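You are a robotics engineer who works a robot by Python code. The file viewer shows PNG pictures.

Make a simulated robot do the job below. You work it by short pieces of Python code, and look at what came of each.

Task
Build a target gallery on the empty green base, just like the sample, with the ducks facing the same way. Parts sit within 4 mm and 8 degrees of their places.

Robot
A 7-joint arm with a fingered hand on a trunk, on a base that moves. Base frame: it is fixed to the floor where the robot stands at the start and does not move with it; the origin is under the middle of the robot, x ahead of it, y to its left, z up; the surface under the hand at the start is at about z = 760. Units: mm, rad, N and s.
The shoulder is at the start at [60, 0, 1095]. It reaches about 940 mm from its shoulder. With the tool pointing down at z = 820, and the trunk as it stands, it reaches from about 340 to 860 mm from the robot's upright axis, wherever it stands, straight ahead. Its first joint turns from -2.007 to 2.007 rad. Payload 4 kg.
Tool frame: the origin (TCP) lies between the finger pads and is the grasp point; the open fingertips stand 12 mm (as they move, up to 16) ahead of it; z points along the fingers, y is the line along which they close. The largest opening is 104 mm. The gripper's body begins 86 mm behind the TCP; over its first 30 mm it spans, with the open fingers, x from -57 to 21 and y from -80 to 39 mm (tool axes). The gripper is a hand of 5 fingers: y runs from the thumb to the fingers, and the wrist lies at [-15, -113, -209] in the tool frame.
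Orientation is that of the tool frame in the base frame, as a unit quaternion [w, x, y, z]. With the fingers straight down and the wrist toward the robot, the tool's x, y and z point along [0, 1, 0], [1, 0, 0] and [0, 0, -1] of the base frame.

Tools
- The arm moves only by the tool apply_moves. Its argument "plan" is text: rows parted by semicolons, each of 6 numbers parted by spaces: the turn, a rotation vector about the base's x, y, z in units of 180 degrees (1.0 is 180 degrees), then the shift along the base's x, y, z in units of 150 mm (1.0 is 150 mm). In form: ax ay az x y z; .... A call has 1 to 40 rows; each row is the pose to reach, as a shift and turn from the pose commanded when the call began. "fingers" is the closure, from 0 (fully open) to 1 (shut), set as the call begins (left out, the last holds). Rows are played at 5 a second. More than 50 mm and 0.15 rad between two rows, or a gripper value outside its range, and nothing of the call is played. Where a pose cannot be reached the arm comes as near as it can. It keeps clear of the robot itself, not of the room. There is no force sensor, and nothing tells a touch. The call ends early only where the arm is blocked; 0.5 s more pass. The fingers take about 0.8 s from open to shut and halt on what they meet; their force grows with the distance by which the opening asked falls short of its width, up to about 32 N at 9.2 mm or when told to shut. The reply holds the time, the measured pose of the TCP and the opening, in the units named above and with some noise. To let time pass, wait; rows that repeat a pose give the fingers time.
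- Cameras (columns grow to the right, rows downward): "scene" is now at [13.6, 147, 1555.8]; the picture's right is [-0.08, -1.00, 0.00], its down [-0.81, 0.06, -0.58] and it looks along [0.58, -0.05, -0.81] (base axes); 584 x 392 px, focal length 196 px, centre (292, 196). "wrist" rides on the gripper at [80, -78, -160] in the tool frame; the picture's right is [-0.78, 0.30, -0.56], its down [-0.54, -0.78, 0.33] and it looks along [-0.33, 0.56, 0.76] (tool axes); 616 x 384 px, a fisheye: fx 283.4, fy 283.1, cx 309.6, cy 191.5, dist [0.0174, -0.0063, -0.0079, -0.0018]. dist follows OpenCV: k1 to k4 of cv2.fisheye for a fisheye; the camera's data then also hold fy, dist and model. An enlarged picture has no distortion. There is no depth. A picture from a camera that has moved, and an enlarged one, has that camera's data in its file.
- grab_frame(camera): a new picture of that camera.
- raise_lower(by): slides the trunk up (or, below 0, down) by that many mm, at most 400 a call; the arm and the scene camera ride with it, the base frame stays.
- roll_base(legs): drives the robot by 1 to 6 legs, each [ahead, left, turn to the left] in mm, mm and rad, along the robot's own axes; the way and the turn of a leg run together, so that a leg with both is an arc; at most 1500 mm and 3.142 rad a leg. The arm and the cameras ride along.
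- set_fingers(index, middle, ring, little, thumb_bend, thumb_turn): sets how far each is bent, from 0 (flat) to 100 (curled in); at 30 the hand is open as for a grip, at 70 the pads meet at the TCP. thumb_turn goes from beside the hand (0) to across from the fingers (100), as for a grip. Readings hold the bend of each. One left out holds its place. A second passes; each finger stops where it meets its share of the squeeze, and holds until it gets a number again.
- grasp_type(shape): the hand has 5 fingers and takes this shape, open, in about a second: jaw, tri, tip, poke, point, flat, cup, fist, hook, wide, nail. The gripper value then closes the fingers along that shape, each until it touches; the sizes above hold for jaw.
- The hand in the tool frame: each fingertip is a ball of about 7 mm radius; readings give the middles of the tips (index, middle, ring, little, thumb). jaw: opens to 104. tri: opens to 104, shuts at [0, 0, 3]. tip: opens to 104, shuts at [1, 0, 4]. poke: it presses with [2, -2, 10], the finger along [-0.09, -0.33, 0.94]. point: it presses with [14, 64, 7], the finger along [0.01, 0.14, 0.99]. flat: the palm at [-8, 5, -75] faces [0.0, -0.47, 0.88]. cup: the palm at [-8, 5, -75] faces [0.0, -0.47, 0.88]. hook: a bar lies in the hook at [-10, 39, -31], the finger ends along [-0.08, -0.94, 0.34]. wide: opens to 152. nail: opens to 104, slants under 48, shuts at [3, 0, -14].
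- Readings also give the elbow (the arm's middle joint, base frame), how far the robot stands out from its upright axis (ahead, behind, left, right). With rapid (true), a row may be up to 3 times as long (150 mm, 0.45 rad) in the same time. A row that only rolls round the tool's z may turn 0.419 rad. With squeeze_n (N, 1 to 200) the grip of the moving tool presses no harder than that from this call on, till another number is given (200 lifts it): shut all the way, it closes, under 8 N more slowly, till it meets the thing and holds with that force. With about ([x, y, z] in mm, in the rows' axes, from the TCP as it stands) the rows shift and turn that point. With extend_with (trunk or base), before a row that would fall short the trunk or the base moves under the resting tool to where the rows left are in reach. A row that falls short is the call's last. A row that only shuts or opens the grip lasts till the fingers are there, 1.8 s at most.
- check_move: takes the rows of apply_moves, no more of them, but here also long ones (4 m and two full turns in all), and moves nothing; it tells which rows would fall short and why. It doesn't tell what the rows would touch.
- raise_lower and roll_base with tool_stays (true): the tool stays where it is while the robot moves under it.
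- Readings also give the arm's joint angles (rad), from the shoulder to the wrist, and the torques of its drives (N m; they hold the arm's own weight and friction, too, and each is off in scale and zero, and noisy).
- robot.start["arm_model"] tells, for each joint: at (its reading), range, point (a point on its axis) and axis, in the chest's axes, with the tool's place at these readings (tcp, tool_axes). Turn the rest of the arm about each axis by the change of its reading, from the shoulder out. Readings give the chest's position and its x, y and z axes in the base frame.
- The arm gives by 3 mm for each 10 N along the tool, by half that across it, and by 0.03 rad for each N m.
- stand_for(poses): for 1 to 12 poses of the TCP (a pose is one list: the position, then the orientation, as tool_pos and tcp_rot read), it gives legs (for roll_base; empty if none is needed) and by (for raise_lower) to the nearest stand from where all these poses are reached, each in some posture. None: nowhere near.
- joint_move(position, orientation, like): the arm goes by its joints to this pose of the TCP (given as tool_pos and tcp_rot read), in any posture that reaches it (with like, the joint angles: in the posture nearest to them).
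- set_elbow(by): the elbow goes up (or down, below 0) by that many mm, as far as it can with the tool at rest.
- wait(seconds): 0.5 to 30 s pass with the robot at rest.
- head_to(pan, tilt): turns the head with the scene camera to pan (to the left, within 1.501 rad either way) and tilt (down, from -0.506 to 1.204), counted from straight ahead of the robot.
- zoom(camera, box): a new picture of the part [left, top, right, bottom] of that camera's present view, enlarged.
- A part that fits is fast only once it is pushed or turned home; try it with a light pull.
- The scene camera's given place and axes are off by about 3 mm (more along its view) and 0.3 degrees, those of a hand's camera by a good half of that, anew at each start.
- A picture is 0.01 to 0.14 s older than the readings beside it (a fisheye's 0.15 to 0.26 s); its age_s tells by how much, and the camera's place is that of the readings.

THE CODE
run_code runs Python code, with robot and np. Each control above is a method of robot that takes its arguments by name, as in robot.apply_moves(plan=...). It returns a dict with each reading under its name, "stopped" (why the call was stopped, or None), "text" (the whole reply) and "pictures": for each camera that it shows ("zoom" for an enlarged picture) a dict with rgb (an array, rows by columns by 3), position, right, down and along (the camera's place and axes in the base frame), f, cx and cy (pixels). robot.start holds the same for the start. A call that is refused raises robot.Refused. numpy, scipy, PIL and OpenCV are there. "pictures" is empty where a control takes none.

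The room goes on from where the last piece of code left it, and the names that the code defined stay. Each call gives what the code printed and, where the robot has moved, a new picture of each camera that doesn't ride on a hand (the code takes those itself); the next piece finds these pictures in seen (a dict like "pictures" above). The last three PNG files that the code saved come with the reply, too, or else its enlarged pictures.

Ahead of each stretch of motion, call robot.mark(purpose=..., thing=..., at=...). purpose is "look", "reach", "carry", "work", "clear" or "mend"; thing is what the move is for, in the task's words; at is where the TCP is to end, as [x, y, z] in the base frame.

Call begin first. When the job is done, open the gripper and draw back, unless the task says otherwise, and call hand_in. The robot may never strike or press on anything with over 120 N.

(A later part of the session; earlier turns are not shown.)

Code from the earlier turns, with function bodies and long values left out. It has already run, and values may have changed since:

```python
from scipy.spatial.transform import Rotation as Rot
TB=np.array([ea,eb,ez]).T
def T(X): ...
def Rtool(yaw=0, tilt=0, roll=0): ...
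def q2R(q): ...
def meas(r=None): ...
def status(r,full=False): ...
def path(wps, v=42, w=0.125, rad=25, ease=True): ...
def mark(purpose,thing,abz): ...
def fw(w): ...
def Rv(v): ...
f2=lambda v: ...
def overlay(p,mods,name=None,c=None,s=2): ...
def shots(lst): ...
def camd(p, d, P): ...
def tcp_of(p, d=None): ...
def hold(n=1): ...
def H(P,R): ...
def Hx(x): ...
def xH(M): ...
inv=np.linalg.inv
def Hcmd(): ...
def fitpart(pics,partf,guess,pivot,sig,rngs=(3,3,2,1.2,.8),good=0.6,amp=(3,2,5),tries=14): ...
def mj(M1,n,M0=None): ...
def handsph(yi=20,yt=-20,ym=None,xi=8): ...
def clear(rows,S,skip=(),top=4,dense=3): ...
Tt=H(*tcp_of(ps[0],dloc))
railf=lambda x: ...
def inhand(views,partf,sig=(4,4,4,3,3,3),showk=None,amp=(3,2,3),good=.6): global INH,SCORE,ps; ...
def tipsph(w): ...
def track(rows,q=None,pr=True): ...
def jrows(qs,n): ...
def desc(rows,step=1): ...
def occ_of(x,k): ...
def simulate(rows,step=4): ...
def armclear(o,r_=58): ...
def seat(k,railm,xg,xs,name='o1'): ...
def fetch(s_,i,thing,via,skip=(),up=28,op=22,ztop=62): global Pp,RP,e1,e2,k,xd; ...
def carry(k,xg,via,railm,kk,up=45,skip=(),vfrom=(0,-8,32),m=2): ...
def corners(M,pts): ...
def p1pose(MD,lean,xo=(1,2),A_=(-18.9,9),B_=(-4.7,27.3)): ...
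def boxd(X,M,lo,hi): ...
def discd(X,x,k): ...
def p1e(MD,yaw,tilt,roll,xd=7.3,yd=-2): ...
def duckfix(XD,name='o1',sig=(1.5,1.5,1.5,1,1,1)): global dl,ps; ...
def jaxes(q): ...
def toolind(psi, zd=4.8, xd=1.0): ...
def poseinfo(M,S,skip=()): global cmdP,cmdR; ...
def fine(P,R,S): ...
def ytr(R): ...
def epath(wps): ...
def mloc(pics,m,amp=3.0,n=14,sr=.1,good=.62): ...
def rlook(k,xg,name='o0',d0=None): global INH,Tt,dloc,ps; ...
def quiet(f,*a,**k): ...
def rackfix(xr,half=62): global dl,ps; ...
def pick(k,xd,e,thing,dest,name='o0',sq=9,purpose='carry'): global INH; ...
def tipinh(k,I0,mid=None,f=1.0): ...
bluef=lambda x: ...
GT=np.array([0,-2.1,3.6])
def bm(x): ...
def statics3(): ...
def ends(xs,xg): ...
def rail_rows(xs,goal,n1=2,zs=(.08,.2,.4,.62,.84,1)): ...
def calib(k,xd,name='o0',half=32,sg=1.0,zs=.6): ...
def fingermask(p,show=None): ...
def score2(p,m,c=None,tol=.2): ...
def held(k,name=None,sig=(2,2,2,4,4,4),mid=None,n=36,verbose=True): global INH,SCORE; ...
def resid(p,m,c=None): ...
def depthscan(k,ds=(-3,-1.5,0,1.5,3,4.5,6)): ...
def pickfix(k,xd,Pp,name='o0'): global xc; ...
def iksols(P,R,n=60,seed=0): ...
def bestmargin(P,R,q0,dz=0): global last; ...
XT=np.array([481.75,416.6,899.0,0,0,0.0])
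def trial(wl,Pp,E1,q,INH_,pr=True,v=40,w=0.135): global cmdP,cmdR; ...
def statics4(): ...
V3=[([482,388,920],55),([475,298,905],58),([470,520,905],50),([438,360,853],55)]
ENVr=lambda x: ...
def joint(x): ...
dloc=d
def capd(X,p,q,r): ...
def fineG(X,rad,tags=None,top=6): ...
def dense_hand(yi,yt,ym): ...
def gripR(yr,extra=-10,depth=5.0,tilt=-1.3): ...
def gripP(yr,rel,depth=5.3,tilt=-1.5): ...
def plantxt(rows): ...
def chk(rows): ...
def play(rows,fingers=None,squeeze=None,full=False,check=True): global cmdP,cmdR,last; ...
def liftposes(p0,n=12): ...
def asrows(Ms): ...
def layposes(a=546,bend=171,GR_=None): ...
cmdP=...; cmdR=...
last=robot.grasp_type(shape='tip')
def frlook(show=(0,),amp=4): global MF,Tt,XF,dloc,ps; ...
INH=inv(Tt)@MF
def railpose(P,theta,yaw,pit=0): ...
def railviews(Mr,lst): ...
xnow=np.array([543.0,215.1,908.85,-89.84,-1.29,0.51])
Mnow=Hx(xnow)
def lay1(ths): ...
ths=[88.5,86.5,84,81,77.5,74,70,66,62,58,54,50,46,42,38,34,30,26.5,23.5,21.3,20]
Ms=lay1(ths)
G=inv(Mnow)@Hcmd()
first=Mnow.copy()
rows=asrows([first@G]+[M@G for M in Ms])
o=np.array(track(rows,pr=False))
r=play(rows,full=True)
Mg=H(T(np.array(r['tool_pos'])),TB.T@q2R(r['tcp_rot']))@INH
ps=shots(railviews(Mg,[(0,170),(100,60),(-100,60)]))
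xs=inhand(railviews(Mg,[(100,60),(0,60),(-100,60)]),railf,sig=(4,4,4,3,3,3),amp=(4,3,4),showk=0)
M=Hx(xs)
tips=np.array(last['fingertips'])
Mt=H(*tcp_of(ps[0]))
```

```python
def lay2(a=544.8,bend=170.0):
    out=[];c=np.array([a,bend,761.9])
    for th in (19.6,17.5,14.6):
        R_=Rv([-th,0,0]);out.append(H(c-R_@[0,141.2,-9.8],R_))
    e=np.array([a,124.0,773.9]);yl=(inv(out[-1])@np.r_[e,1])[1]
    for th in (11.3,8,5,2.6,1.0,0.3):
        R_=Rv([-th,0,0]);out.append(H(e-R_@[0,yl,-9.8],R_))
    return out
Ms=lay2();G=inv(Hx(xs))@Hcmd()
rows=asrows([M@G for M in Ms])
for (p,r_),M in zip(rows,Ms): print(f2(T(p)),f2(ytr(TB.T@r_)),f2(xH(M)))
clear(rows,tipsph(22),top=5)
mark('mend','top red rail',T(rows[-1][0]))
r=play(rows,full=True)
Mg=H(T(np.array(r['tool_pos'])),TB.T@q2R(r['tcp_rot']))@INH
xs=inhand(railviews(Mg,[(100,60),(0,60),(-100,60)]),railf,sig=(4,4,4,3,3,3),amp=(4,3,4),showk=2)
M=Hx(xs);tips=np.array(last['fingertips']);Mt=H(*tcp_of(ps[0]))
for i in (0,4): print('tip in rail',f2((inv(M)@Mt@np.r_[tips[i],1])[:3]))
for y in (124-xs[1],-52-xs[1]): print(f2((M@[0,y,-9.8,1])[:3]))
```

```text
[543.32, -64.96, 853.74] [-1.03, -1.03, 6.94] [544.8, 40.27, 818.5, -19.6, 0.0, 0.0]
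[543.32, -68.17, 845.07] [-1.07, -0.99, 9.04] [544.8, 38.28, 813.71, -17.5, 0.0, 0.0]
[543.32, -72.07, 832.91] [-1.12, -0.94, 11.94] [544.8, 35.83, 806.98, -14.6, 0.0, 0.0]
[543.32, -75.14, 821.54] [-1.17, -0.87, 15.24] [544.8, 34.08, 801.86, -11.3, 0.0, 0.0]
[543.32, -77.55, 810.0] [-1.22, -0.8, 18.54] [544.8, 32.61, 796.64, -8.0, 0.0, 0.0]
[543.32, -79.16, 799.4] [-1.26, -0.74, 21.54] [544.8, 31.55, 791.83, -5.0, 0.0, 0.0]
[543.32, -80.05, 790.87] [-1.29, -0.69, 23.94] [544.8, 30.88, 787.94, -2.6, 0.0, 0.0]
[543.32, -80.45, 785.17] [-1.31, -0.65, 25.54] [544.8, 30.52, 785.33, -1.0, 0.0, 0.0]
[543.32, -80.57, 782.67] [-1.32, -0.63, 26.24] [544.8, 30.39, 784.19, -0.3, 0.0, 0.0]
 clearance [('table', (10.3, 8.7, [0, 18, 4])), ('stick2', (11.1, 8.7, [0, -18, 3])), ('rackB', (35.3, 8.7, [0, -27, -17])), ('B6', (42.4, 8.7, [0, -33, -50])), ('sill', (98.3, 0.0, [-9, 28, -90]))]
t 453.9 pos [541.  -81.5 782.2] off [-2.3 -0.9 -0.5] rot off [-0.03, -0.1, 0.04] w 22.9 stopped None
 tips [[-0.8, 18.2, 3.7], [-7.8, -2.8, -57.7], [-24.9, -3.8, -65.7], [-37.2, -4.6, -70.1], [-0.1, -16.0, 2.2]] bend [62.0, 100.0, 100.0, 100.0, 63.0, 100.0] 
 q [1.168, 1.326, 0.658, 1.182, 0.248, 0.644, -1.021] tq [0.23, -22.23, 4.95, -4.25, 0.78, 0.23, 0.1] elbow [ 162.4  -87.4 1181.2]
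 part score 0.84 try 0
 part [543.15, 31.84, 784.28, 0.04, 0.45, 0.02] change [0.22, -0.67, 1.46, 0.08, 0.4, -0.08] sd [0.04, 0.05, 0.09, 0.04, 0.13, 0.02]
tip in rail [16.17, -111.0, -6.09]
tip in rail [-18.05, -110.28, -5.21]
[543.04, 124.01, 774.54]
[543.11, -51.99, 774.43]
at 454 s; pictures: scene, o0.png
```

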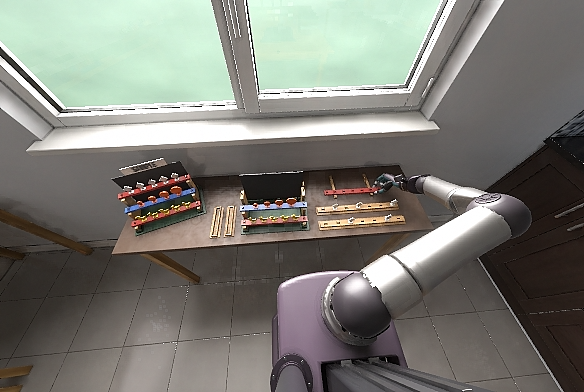

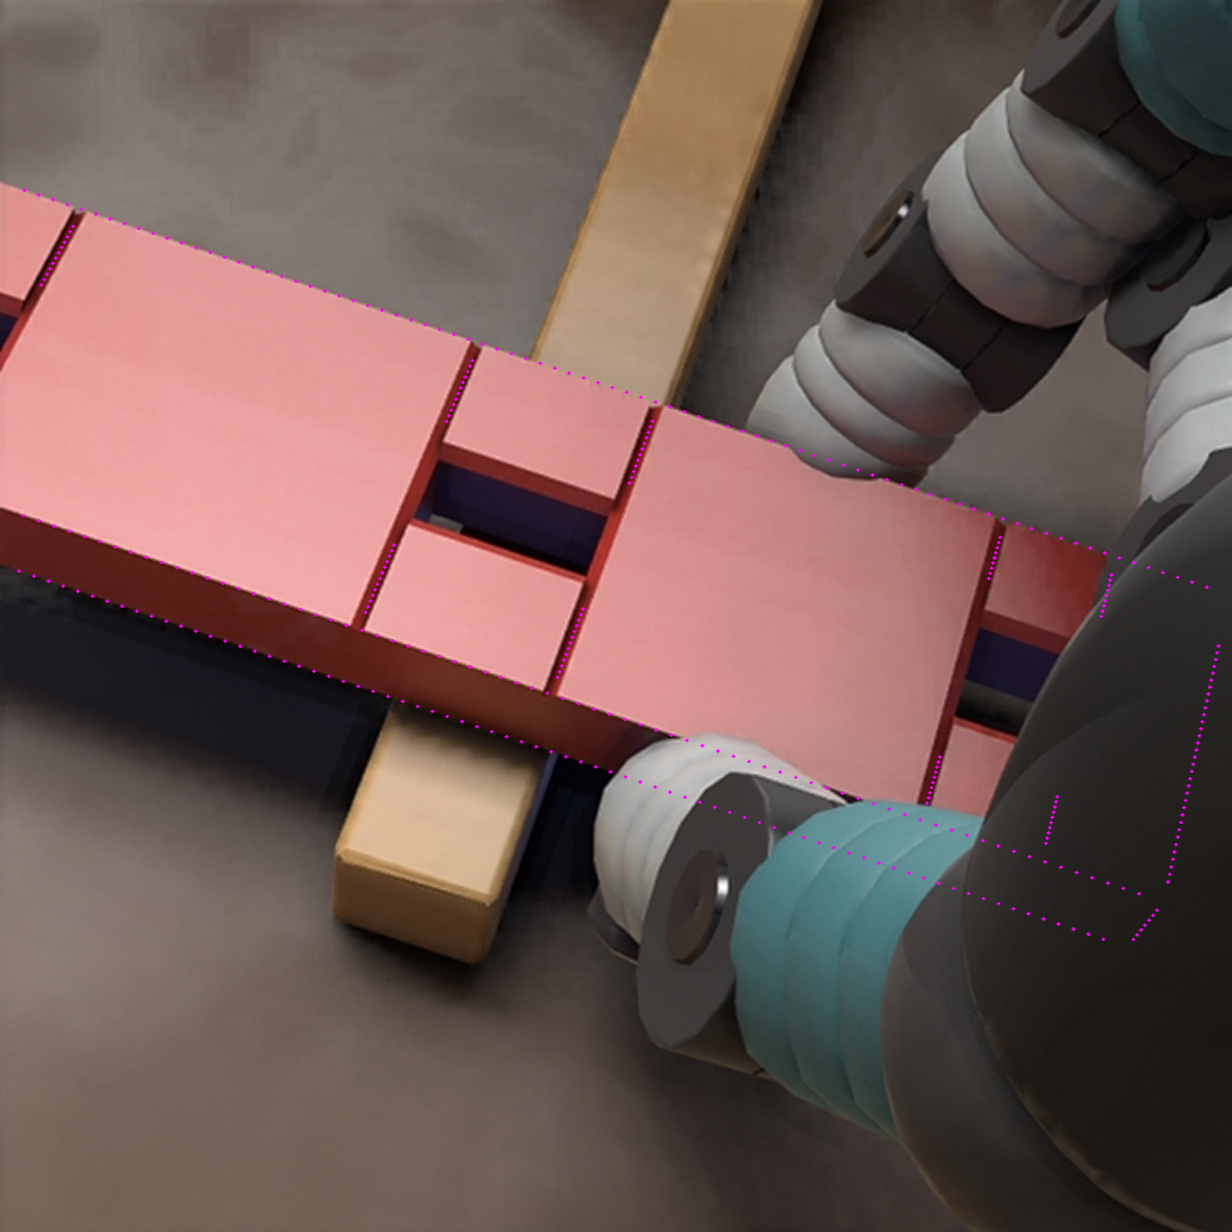

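```python
XR=xs.copy()
P0=T(cmdP);E0=ytr(TB.T@cmdR);print(GT)
E1=(0,-1.3,1.5)
Ph=np.array([XR[0]+1.5,XR[1],XR[2]+46])
rows=hold(2)+path(epath([(P0,E0),(P0+[1.5,0,26],E0*[1,1,.9]),(Ph+[0,-45,4],(0,-1.3,9)),(Ph,E1)]),v=34,w=0.1,rad=25)
clear(rows,tipsph(36),top=5);poseinfo(H(Ph,TB.T@Rtool(*E1)),handsph(59,-60,59))
mark('mend','top red rail',Ph)
r=play(rows,fingers=fw(36))
last=robot.grasp_type(shape='tri');status(last,True)
```

```text
[ 0.  -2.1  3.6]
 clearance [('table', (10.4, 1.7, [0, 25, 4])), ('stick2', (11.0, 1.7, [0, -25, 3])), ('rackB', (29.1, 1.7, [0, -34, -17])), ('B6', (40.2, 1.7, [0, -36, -50])), ('B3', (50.8, 8.7, [0, -34, -17]))]
 clearance [('B3', (20.2, 0.0, [0, -63, -4])), ('rackB', (41.2, 0.0, [0, -60, 3])), ('table', (56.9, 0.0, [0, -60, 3])), ('stick2', (77.7, 0.0, [-9, 59, 4])), ('stick1', (82.8, 0.0, [8, 59, 4]))]
t 456.9 pos [543.6  31.2 831.7] off [-1.  -0.6  1.4] rot off [-0.04, -0.01, -0.25] w 36.8 stopped None
t 457.8 pos [543.7  31.3 831.7] off [-0.9 -0.6  1.4] rot off [-0.07, 0.15, -0.09] w 95.7 stopped None
 tips [[7.3, 56.7, 4.1], [-9.4, 54.2, 4.7], [-25.4, -8.8, -54.9], [-35.8, -8.0, -61.9], [-0.5, -59.1, 2.3]] bend [32.0, 33.0, 95.0, 96.0, 34.0, 97.0] 
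 q [0.89, 0.909, 0.518, 1.735, 0.229, 0.021, -0.881] tq [0.08, -18.33, 3.05, -4.42, 0.0, -0.51, 0.04] elbow [ 205.5   11.3 1310.7]
at 458 s; pictures: scene
```

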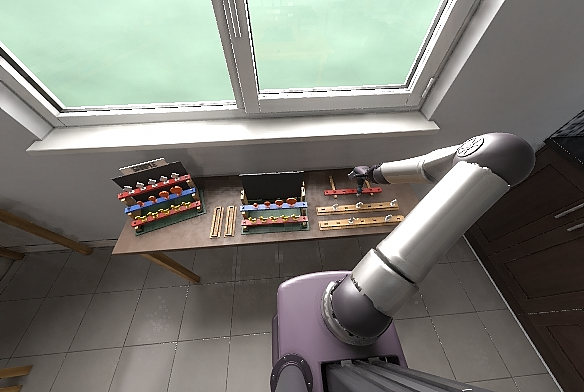

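```python
ps=shots(railviews(Hx(XR),[(95,55),(0,55),(-95,55)]));P,R=tcp_of(ps[0])
x,sd,sc=fitpart(ps,railf,XR,P,(3,3,2,.5,1,2),amp=(3,2,3),good=.6)
print(f2(x),f2(sd),sc);overlay(ps[1],[railf(x)],'o0');XR2=x.copy()
print('tcp',f2(P),'off',f2(P-T(cmdP)))
```

```text
part score 0.71 try 0
[544.23, 29.88, 783.52, 0.04, 0.42, -0.06] [0.03, 0.03, 0.07, 0.04, 0.13, 0.02] 0.7051792828685259
tcp [544.57, 31.07, 829.71] off [-0.09, -0.77, -0.57]
at 462 s; pictures: o0.png
```

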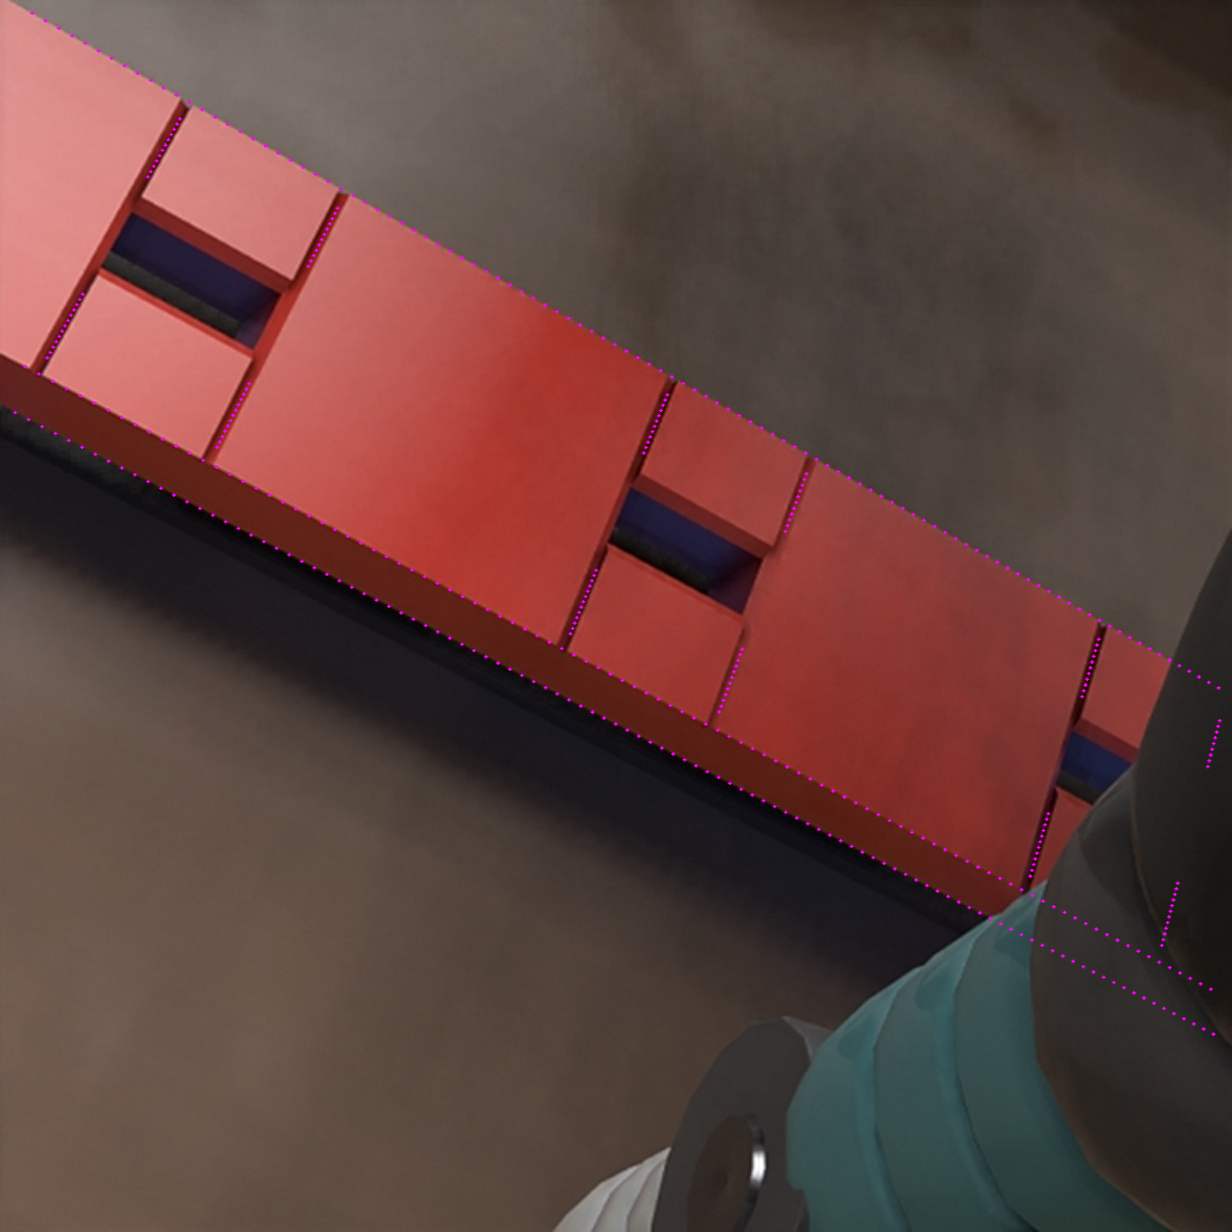

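```python
E1=(-0.06,-1.3,1.5);R1=Rtool(*E1)
Pg=np.array([544.2,29.9,783.5-6.3])-(TB.T@R1)@GT+[0.3,0.6,0]
print(f2(Pg))
rows=hold(1)+mj(H(Pg,TB.T@R1),6)
clear(rows,handsph(28,-28,28),top=4)
mark('reach','top red rail',Pg)
r=play(rows,fingers=fw(42),full=True)
ps=shots(railviews(Hx(XR2),[(95,55),(20,55),(-95,55)]));P,R=tcp_of(ps[0])
x,sd,sc=fitpart(ps,railf,XR2,P,(3,3,2,.5,1,2),amp=(3,2,3),good=.6)
print(f2(x),f2(sd),sc);overlay(ps[1],[railf(x)],'o0');XR3=x.copy()
print('tcp',f2(P),'off',f2(P-T(cmdP)))
tips=np.array(last['fingertips']);Mt=H(P,R)
for i in (0,1,4): print('tip in rail',f2((inv(Hx(x))@Mt@np.r_[tips[i],1])[:3]))
```

```text
[546.52, 30.4, 780.85]
 clearance [('table', (8.2, 6.7, [0, -28, 3])), ('rackB', (29.0, 6.7, [0, -37, -17])), ('B3', (40.6, 6.7, [0, -37, -50])), ('stick2', (48.0, 6.7, [-46, 24, -44]))]
t 465.4 pos [546.9  29.3 781.3] off [ 0.4 -1.1  0.5] rot off [0.02, 0.08, -0.03] w 41.4 stopped None
 tips [[8.4, 28.0, 4.4], [-9.2, 27.8, 4.1], [-24.8, -6.5, -54.7], [-35.8, -8.0, -61.9], [-0.5, -28.9, 2.8]] bend [54.0, 54.0, 95.0, 96.0, 55.0, 100.0] 
 q [0.899, 1.047, 0.529, 1.689, 0.182, -0.051, -0.908] tq [-0.07, -18.86, 3.18, -3.6, -0.07, -0.55, 0.03] elbow [ 220.2  -11.2 1272.4]
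 part score 0.66 try 0
[543.68, 30.62, 783.48, 0.07, 0.45, -0.01] [0.03, 0.04, 0.07, 0.04, 0.13, 0.02] 0.6565445026178011
tcp [546.12, 29.54, 781.43] off [-0.4, -0.87, 0.58]
tip in rail [30.57, 7.41, -5.41]
tip in rail [30.37, -10.19, -5.57]
tip in rail [-26.35, -1.5, -5.67]
at 465 s; pictures: scene, o0.png
```

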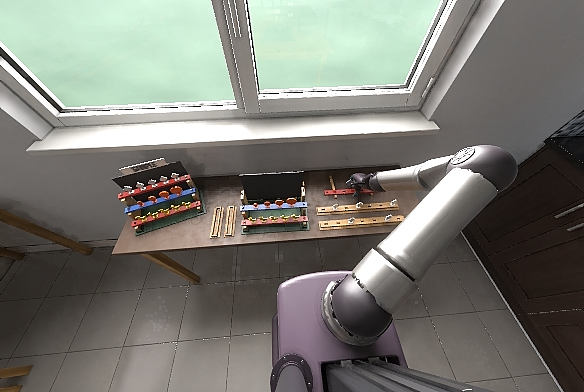

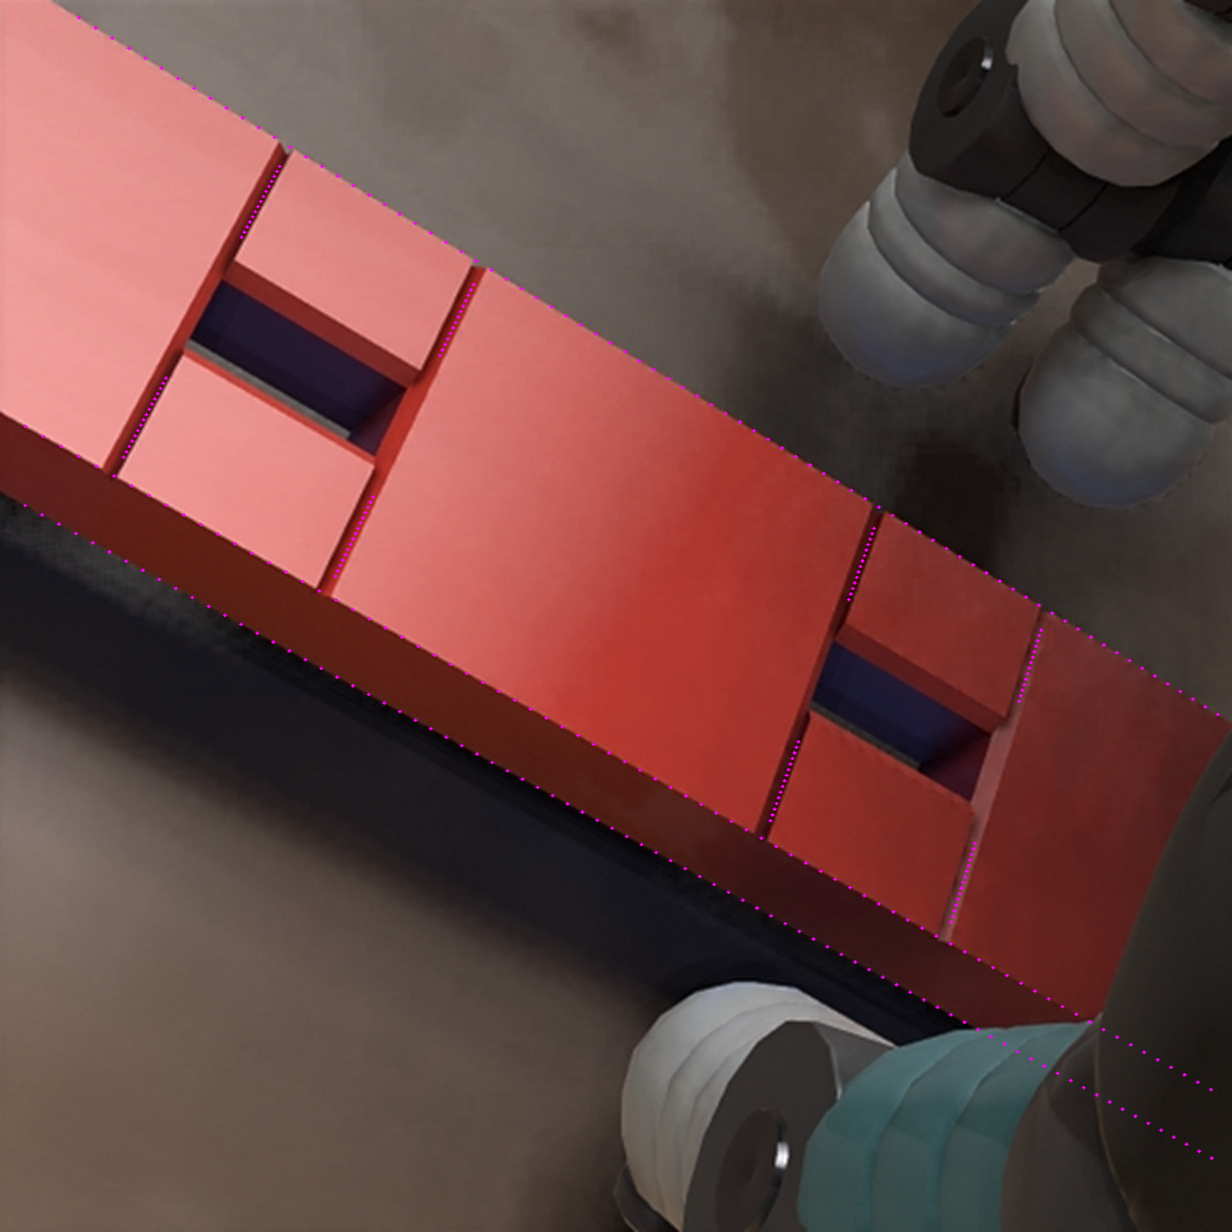

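```python
M0=Hcmd();M1=M0.copy();M1[:3,3]+=[-0.4,1.0,-0.8]
mark('reach','top red rail',M1[:3,3])
r=play(asrows([M1]*5),fingers=1.0,squeeze=10,full=True)
Mt=H(T(np.array(r['tool_pos'])),TB.T@q2R(r['tcp_rot']));INH=inv(Mt)@Hx(XR3)
M2=M1.copy();M2[2,3]+=16
mark('carry','top red rail',[481.7,416.6,897])
r=play(mj(M2,4),full=True)
Mg=H(T(np.array(r['tool_pos'])),TB.T@q2R(r['tcp_rot']))@INH
xs=inhand(railviews(Mg,[(95,55),(20,55),(-95,55)]),railf,sig=(3,3,3,3,3,3),showk=1)
tips=np.array(last['fingertips']);Mt=H(*tcp_of(ps[0]))
for i in (0,1,4): print('tip in rail',f2((inv(Hx(xs))@Mt@np.r_[tips[i],1])[:3]))
```

```text
t 467.1 pos [546.2  31.3 780.6] off [ 0.  -0.1  0.6] rot off [-0.07, 0.15, -0.03] w 19.4 stopped None
 tips [[9.0, 13.4, 3.2], [-9.2, 13.7, 3.5], [-24.6, -7.1, -58.1], [-35.7, -8.0, -65.1], [-0.4, -20.8, 3.2]] bend [65.0, 65.0, 97.0, 98.0, 59.0, 100.0] 
 q [0.901, 1.051, 0.529, 1.695, 0.182, -0.058, -0.909] tq [0.23, -19.45, 3.78, -4.13, -0.06, -0.62, 0.04] elbow [ 218.6  -11.9 1267.6]
t 468.9 pos [546.3  31.3 796. ] off [ 0.2 -0.1 -0. ] rot off [-0.07, 0.15, -0.03] w 18.1 stopped None
 tips [[9.0, 13.4, 3.2], [-9.2, 13.7, 3.5], [-24.2, -5.5, -65.4], [-37.0, -5.4, -69.7], [-0.4, -20.8, 3.2]] bend [65.0, 65.0, 100.0, 100.0, 60.0, 100.0] 
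 q [0.897, 1.004, 0.527, 1.709, 0.192, -0.033, -0.894] tq [0.51, -19.4, 3.75, -4.54, -0.11, -0.63, 0.01] elbow [ 215.3   -1.9 1281. ]
 part score 0.59 try 1
 part [542.34, 29.34, 801.36, -0.51, 1.06, 1.58] change [0.22, -0.07, 1.51, -0.62, 0.66, 1.59] sd [0.04, 0.04, 0.08, 0.06, 0.14, 0.03]
tip in rail [16.13, 9.4, -6.69]
tip in rail [15.93, -8.78, -7.62]
tip in rail [-18.29, 1.02, -8.37]
at 469 s; pictures: scene, o0.png
```

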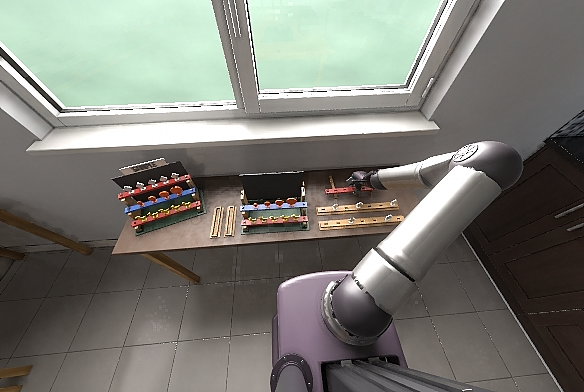

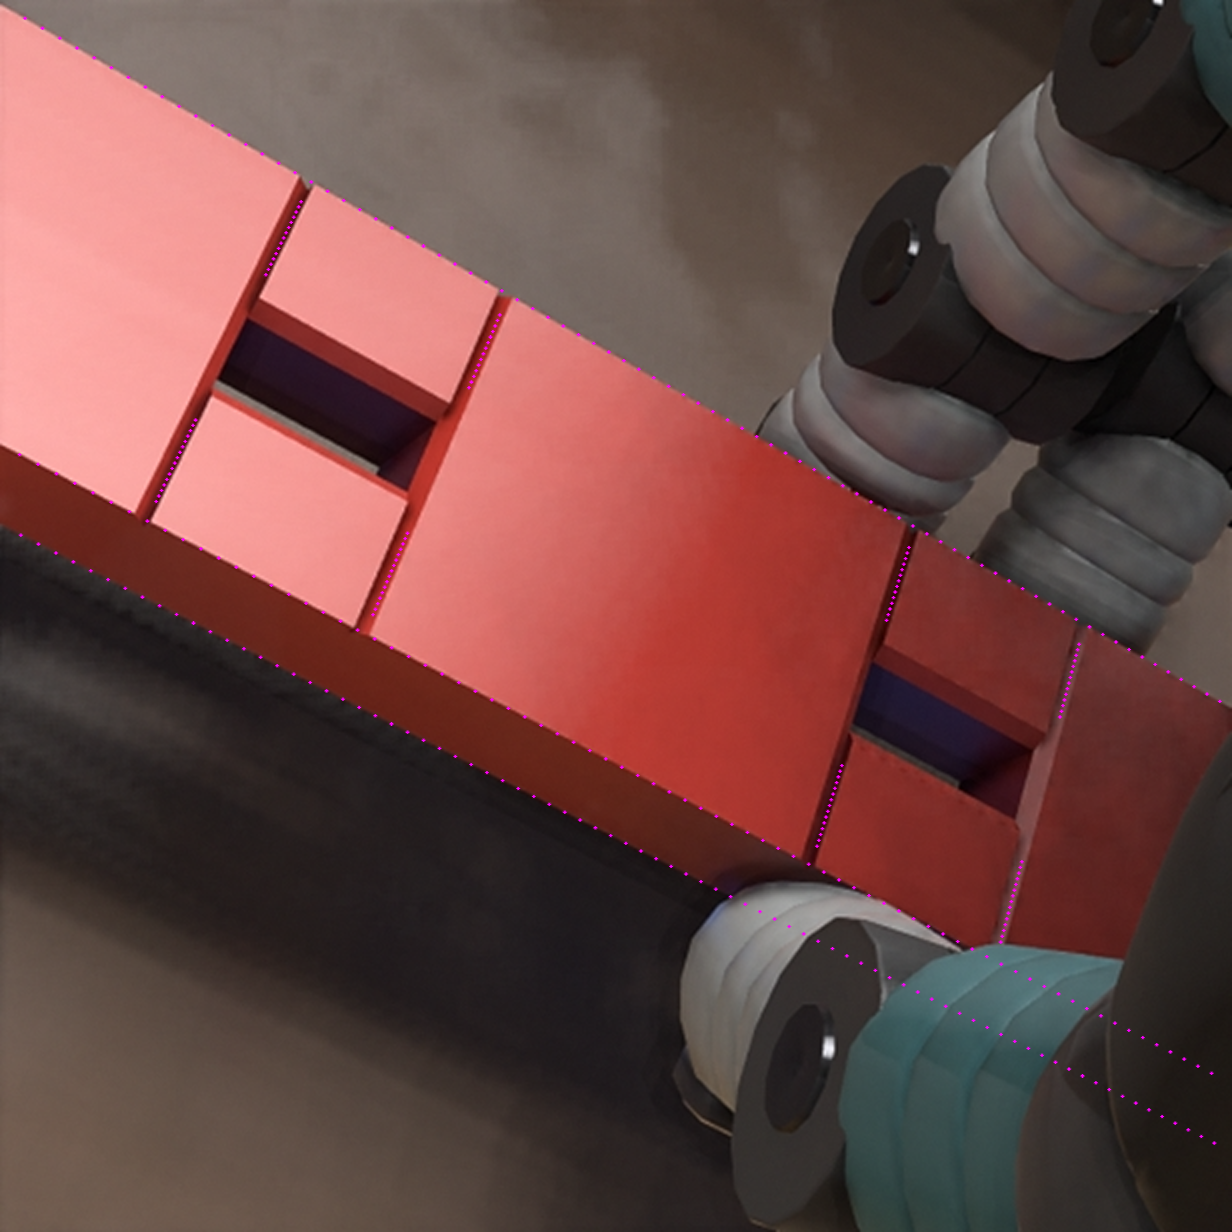

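```python
S=handsph(13.5,-20.8,13.7,9)
print('INH',f2(xH(INH)))
INHr=INH@Hx([0,0,0,0,0,180])   # rail frame turned end for end
for tl in (-2,-3,-4.5,-6):
    Mh=Hx(XT+[0,0,0,0,tl,0])@inv(INHr)
    X=S[:,:3]@Mh[:3,:3].T+Mh[:3,3]
    print(tl,f2(Mh[:3,3]),f2(ytr(Mh[:3,:3])),fineG(X,S[:,3],S[:,:3],top=4))
Mh=Hx(XT+[-2,0,26,0,-4.5,0])@inv(INHr);Eh=ytr(Mh[:3,:3]);Eh[0]%=360;print(f2(Mh[:3,3]),f2(Eh))
P0=T(cmdP);E0=ytr(TB.T@cmdR);q=np.array(last['joint angles'])
wl=[(P0+[-4,0,45],E0),([490,10,945],(15,0,0)),([475,160,985],(85,0,0)),([468,320,996],(150,2,0)),([467,410,978],(179,Eh[1],Eh[2])),(Mh[:3,3],Eh)]
rows,o=trial(wl,P0,E0,q,INH)
```

```text
INH [-0.61, -2.17, -4.46, -128.89, -125.22, -4.72]
-2 [479.54, 415.9, 894.58] [178.31, -0.26, 1.94] [('wall', (1.0, [0, -34, -50])), ('c3', (9.4, [10, 28, -9])), ('c2', (10.8, [-9, 33, -6])), ('blue', (33.0, [-9, 14, 4]))]
-3 [479.62, 415.9, 894.54] [178.31, 0.74, 1.91] [('wall', (1.8, [0, -34, -50])), ('c3', (9.0, [10, 28, -9])), ('c2', (10.3, [-9, 33, -6])), ('blue', (32.8, [-9, 14, 4]))]
-4.5 [479.74, 415.9, 894.49] [178.31, 2.23, 1.86] [('wall', (3.0, [0, -34, -50])), ('c3', (8.4, [10, 28, -9])), ('c2', (9.6, [-9, 33, -6])), ('blue', (32.6, [-9, 14, 4]))]
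-6 [479.85, 415.9, 894.43] [178.3, 3.73, 1.82] [('wall', (4.3, [0, -34, -50])), ('c3', (7.9, [10, 28, -9])), ('c2', (8.9, [-9, 33, -6])), ('blue', (32.3, [-9, 14, 4]))]
[477.74, 415.9, 920.49] [178.31, 2.23, 1.86]
 clearance [('pinR', (0.5, 28.7, [129, -6, 5])), ('pinL', (0.5, 28.7, [-131, 1, -4])), ('wall', (5.1, 28.7, [0, -32, -39])), ('stick1', (13.5, 0.0, [89, -5, 4])), ('stick2', (14.9, 0.0, [-71, 0, -2])), ('sideRt', (17.0, 28.7, [129, -6, 5]))]
   arm clearance (101, 'sill') joint margin [0.72, 1.0, 1.42, 0.87, 2.28, 0.21, 0.72]
29 max step 0.13
[[ 0.9  1.   0.5  1.7  0.2 -0.  -0.9]
 [ 1.1  0.7  0.7  1.8  0.2  0.3 -1. ]
 [ 1.2  0.7  0.9  1.8  0.1  0.6 -1.2]
 [ 1.2  0.8  1.   1.7  0.   0.8 -1.4]
 [ 1.1  0.8  1.   1.6 -0.1  1.  -1.6]
 [ 1.   0.9  1.1  1.5 -0.1  1.2 -1.7]
 [ 0.8  0.9  1.1  1.4 -0.2  1.4 -1.9]
 [ 0.6  1.   1.1  1.4 -0.3  1.6 -2. ]
 [ 0.3  1.1  1.1  1.2 -0.5  1.8 -2.2]
 [ 0.1  1.2  1.1  1.1 -0.6  1.8 -2.3]] [ 0.1  1.2  1.1  1.1 -0.6  1.8 -2.3]
at 469 s; pictures: none, as the robot has not moved
```

```python
rows,o=trial(wl,P0,E0,q,INH,pr=False,v=36,w=0.125)
mark('carry','top red rail',Mh[:3,3])
r=play(rows,full=True)
INH=INHr.copy()
Mg=H(T(np.array(r['tool_pos'])),TB.T@q2R(r['tcp_rot']))@INH;print(f2(xH(Mg)))
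xs=inhand(railviews(Mg,[(95,55),(-20,55),(-95,55)]),railf,sig=(3,3,3,3,3,3),showk=1)
tips=np.array(last['fingertips']);Mt=H(*tcp_of(ps[0]))
for i in (0,1,4): print('tip in rail',f2((inv(Hx(xs))@Mt@np.r_[tips[i],1])[:3]))
overlay(ps[0],[railf(xs)],'o1');overlay(ps[2],[railf(xs)],'o2')
```

```text
clearance [('pinR', (0.5, 31.7, [129, -6, 5])), ('pinL', (0.5, 31.7, [-131, 1, -4])), ('wall', (5.1, 31.7, [0, -32, -39])), ('stick1', (12.8, 0.0, [89, -5, 4])), ('stick2', (14.3, 0.0, [-71, 0, -2])), ('sideRt', (17.0, 31.7, [129, -6, 5]))]
   arm clearance (101, 'sill') joint margin [0.72, 1.0, 1.42, 0.87, 2.29, 0.2, 0.72]
32 max step 0.11
t 476.6 pos [478.2 416.6 919.2] off [ 0.5  0.7 -1.3] rot off [0.0, 0.32, 0.09] w 17.8 stopped None
 tips [[9.0, 13.4, 3.2], [-9.2, 13.7, 3.5], [-24.2, -5.5, -65.4], [-37.0, -5.4, -69.7], [-0.1, -20.0, 3.4]] bend [65.0, 65.0, 100.0, 100.0, 60.0, 100.0] 
 q [0.131, 1.196, 1.056, 1.134, -0.559, 1.738, -2.297] tq [0.31, -22.06, 5.37, -3.8, 0.72, 0.73, 0.05] elbow [ 351.8  182.4 1223.6]
[480.23, 417.26, 923.7, 0.01, -4.18, 0.09]
 part score 0.61 try 0
 part [480.1, 415.41, 923.25, -0.01, -2.94, 0.11] change [0.2, -0.57, -0.48, -0.14, 1.25, -0.11] sd [0.03, 0.04, 0.07, 0.05, 0.14, 0.02]
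tip in rail [-16.13, -8.84, -6.57]
tip in rail [-15.95, 9.34, -7.45]
tip in rail [17.49, -0.68, -7.66]
at 477 s; pictures: scene, o0.png, o1.png, o2.png
```

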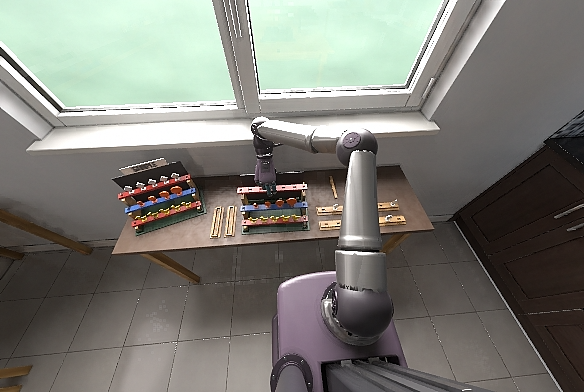

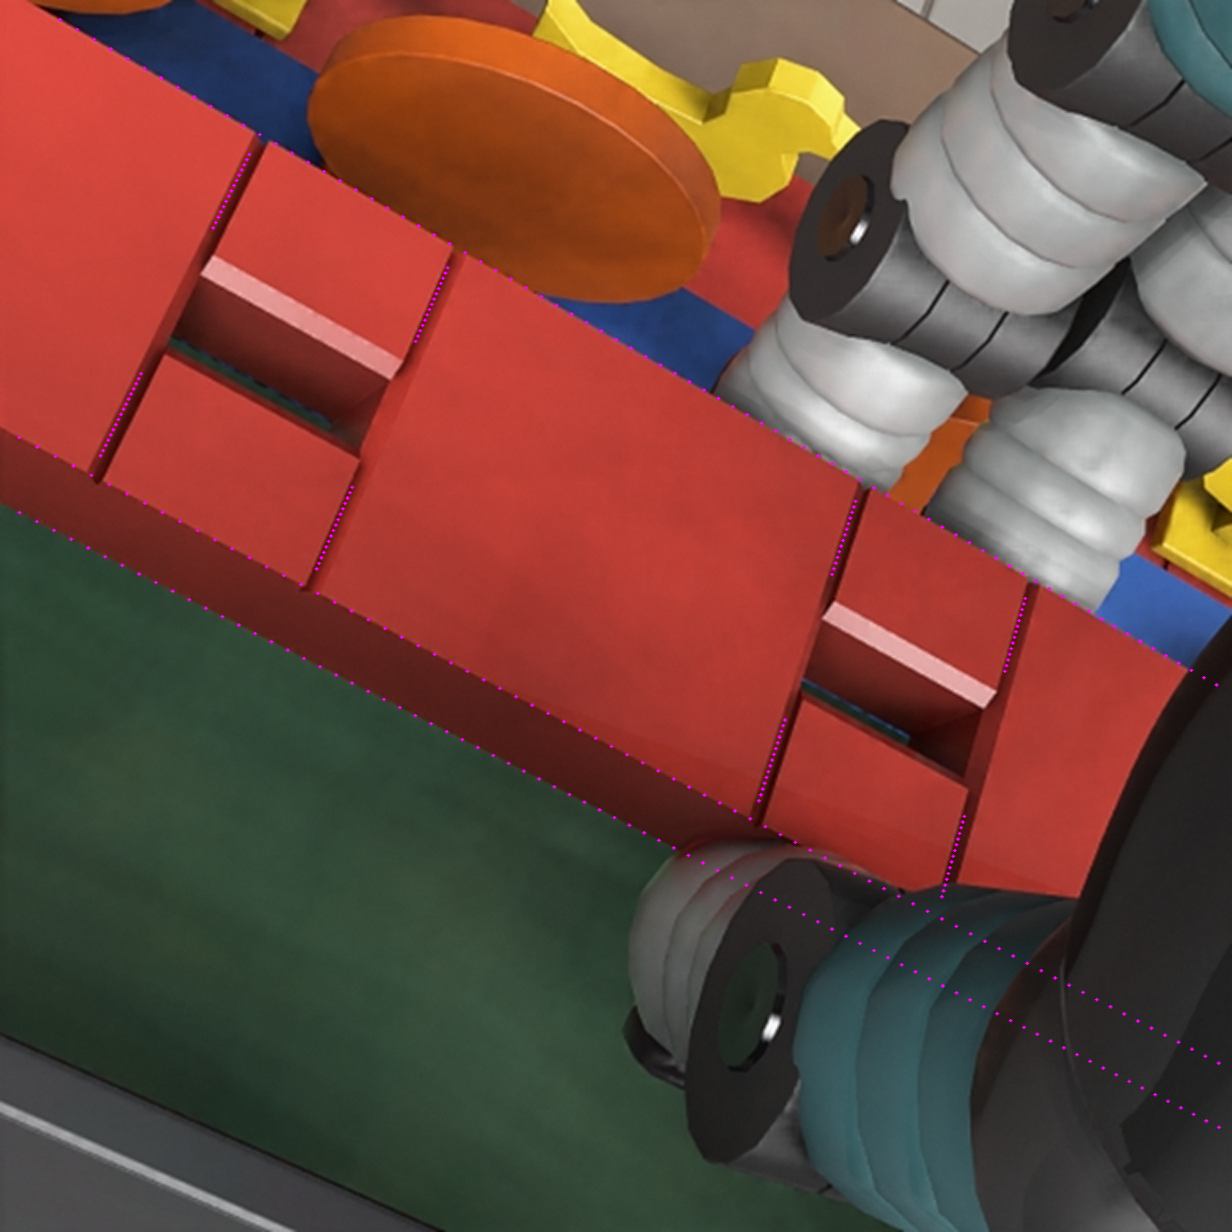

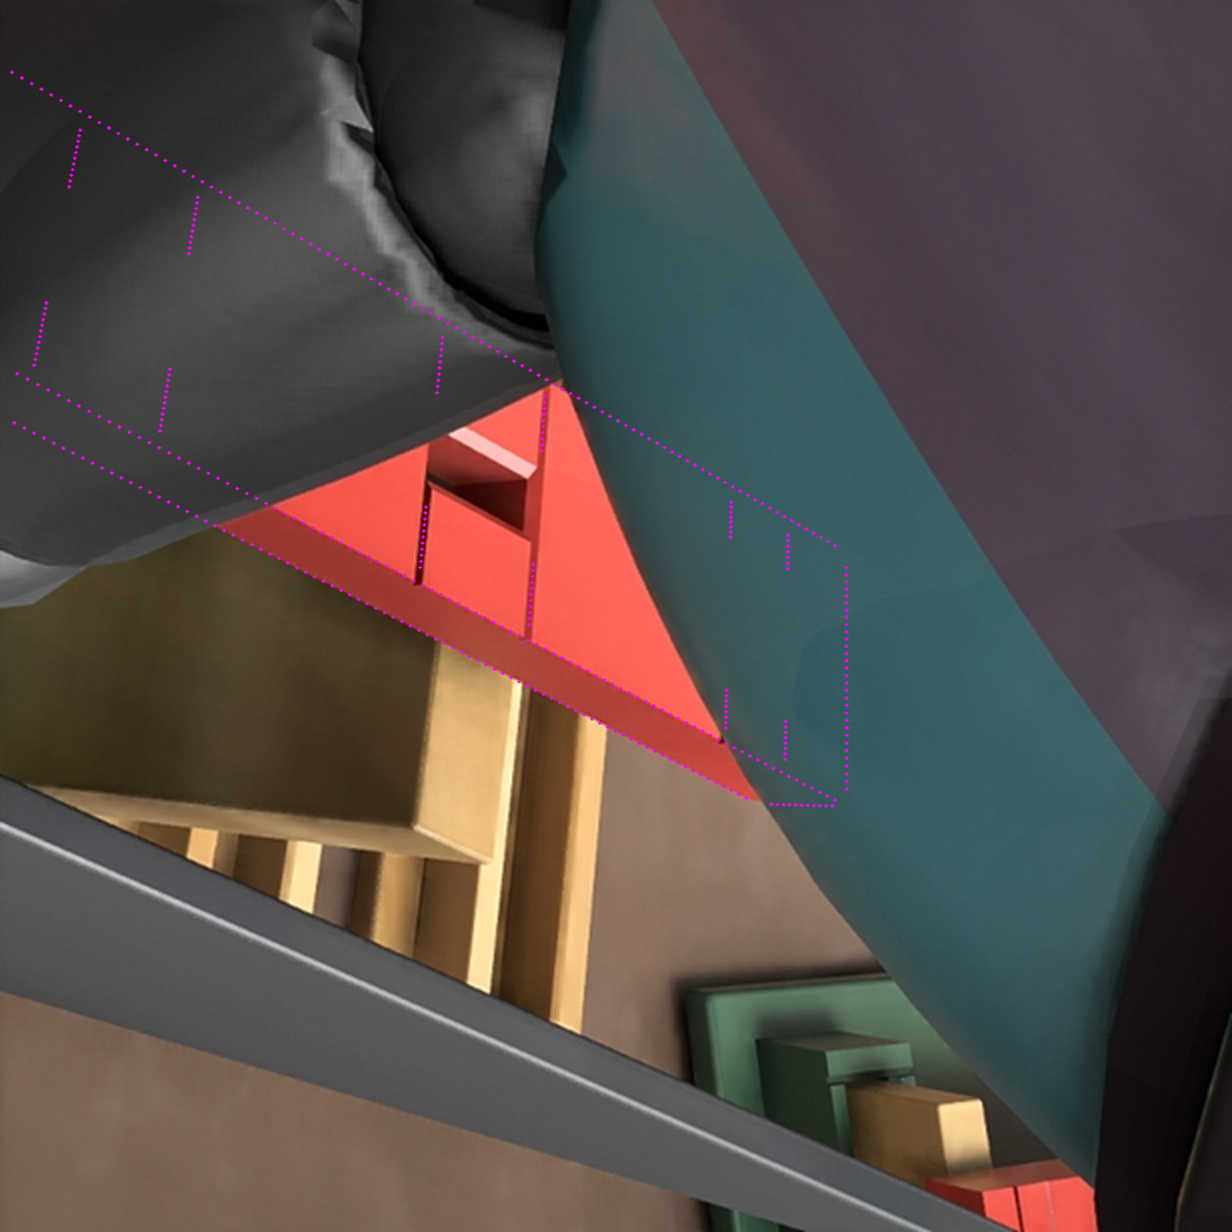

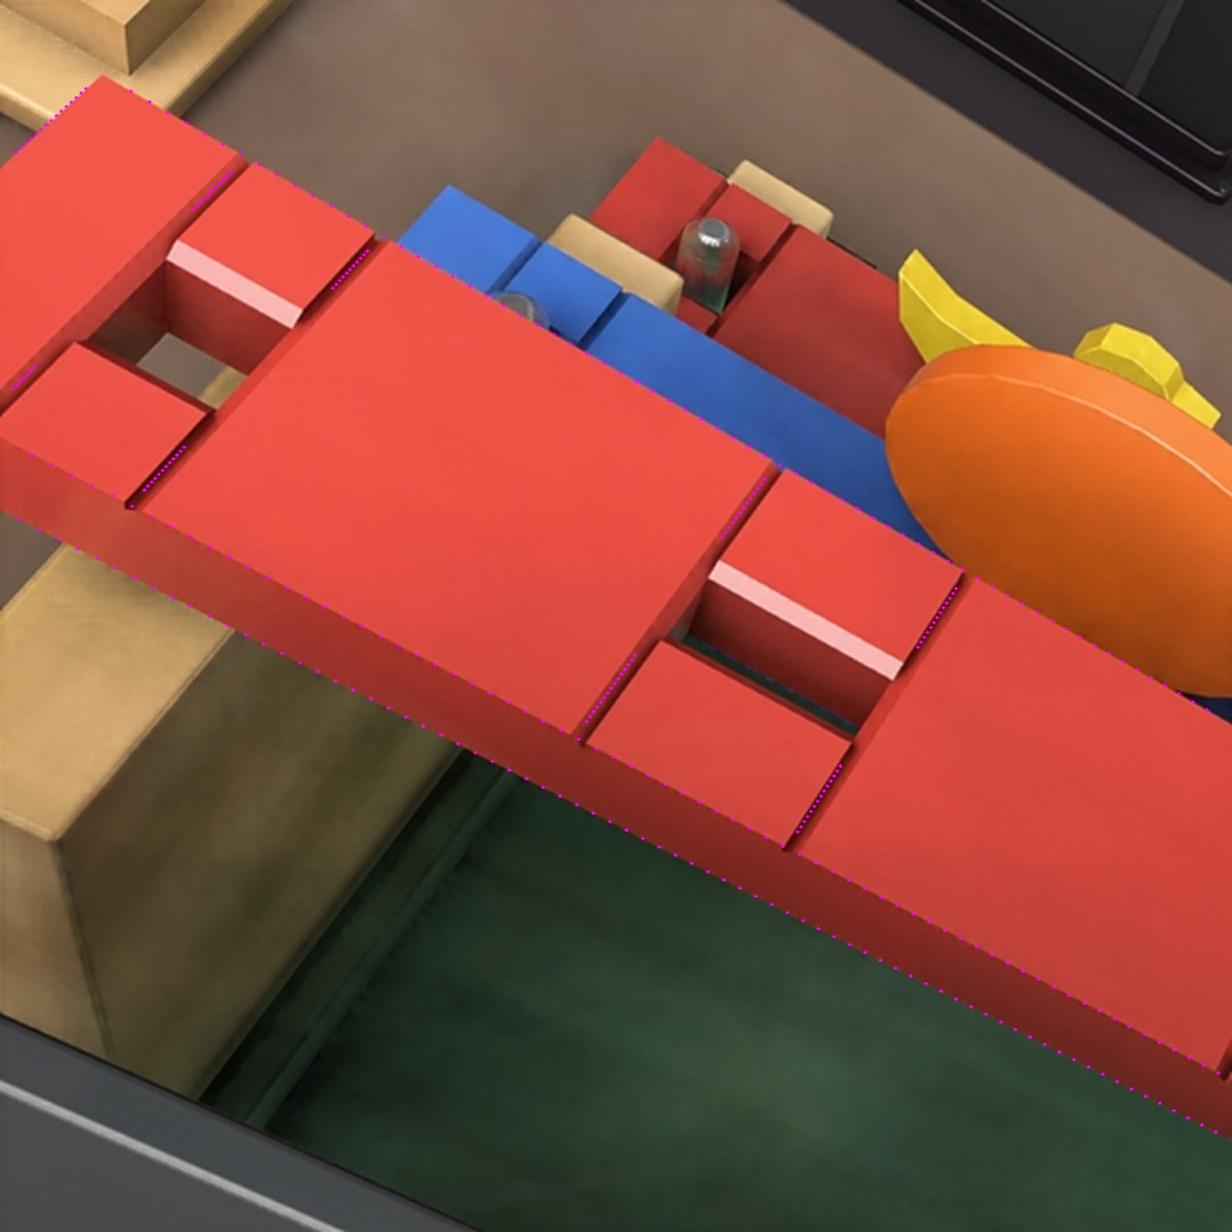

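```python
def look2(views,show=(1,),names=('o0','o1','o2')):
    global ps,dloc,Tt,INH,SCORE
    ps=shots(views);P,R=tcp_of(ps[0])
    guess=xH(H(P,R)@INH);xs,sd,SCORE=fitpart(ps[:3],railf,guess,P,(3,3,3,3,3,3),good=.55,amp=(3,2,3))
    INH=inv(H(P,R))@Hx(xs);print(' in-hand change',f2(xs-guess),'sd',f2(sd))
    s4=statics4();st=(s4[0],s4[1]+railf(xs)[1])
    dloc=mloc(ps,st,amp=6,sr=.25,good=.5);Tt=H(*tcp_of(ps[0],dloc));xs=xH(Tt@INH);print(' part',f2(xs))
    for k,n in zip(show,names): overlay(ps[k],[s4,railf(xs)],n,camd(ps[k],dloc,P))
    ends(xs,XT)
    return xs
V4=V3[:3]+[([455,300,860],62),([480,330,790],70)]
xs=look2(V4,show=(1,2,3))
```

```text
part score 0.61 try 0
 in-hand change [0.0, 0.45, 0.02, -0.34, -0.1, 0.14] sd [0.03, 0.04, 0.06, 0.05, 0.14, 0.02]
 loc score 0.59 try 8 fit n,med mm: [(28, 0.18), (182, 0.08), (111, 0.12), (180, 0.08), (241, 0.05)]
 loc corr [0.13, 2.44, -0.43, -0.32, -0.49, -0.1] true tcp [478.  417.7 918.8] true-cmd [ 0.3  1.8 -1.7] rot [-0.21, -0.18, 0.12]
 part [480.2, 418.32, 922.86, -0.68, -3.53, 0.16]
  hole L [-1.25, 1.6, 22.34]
  hole R [-0.65, 1.62, 25.41]
at 477 s; pictures: o0.png, o1.png, o2.png
```

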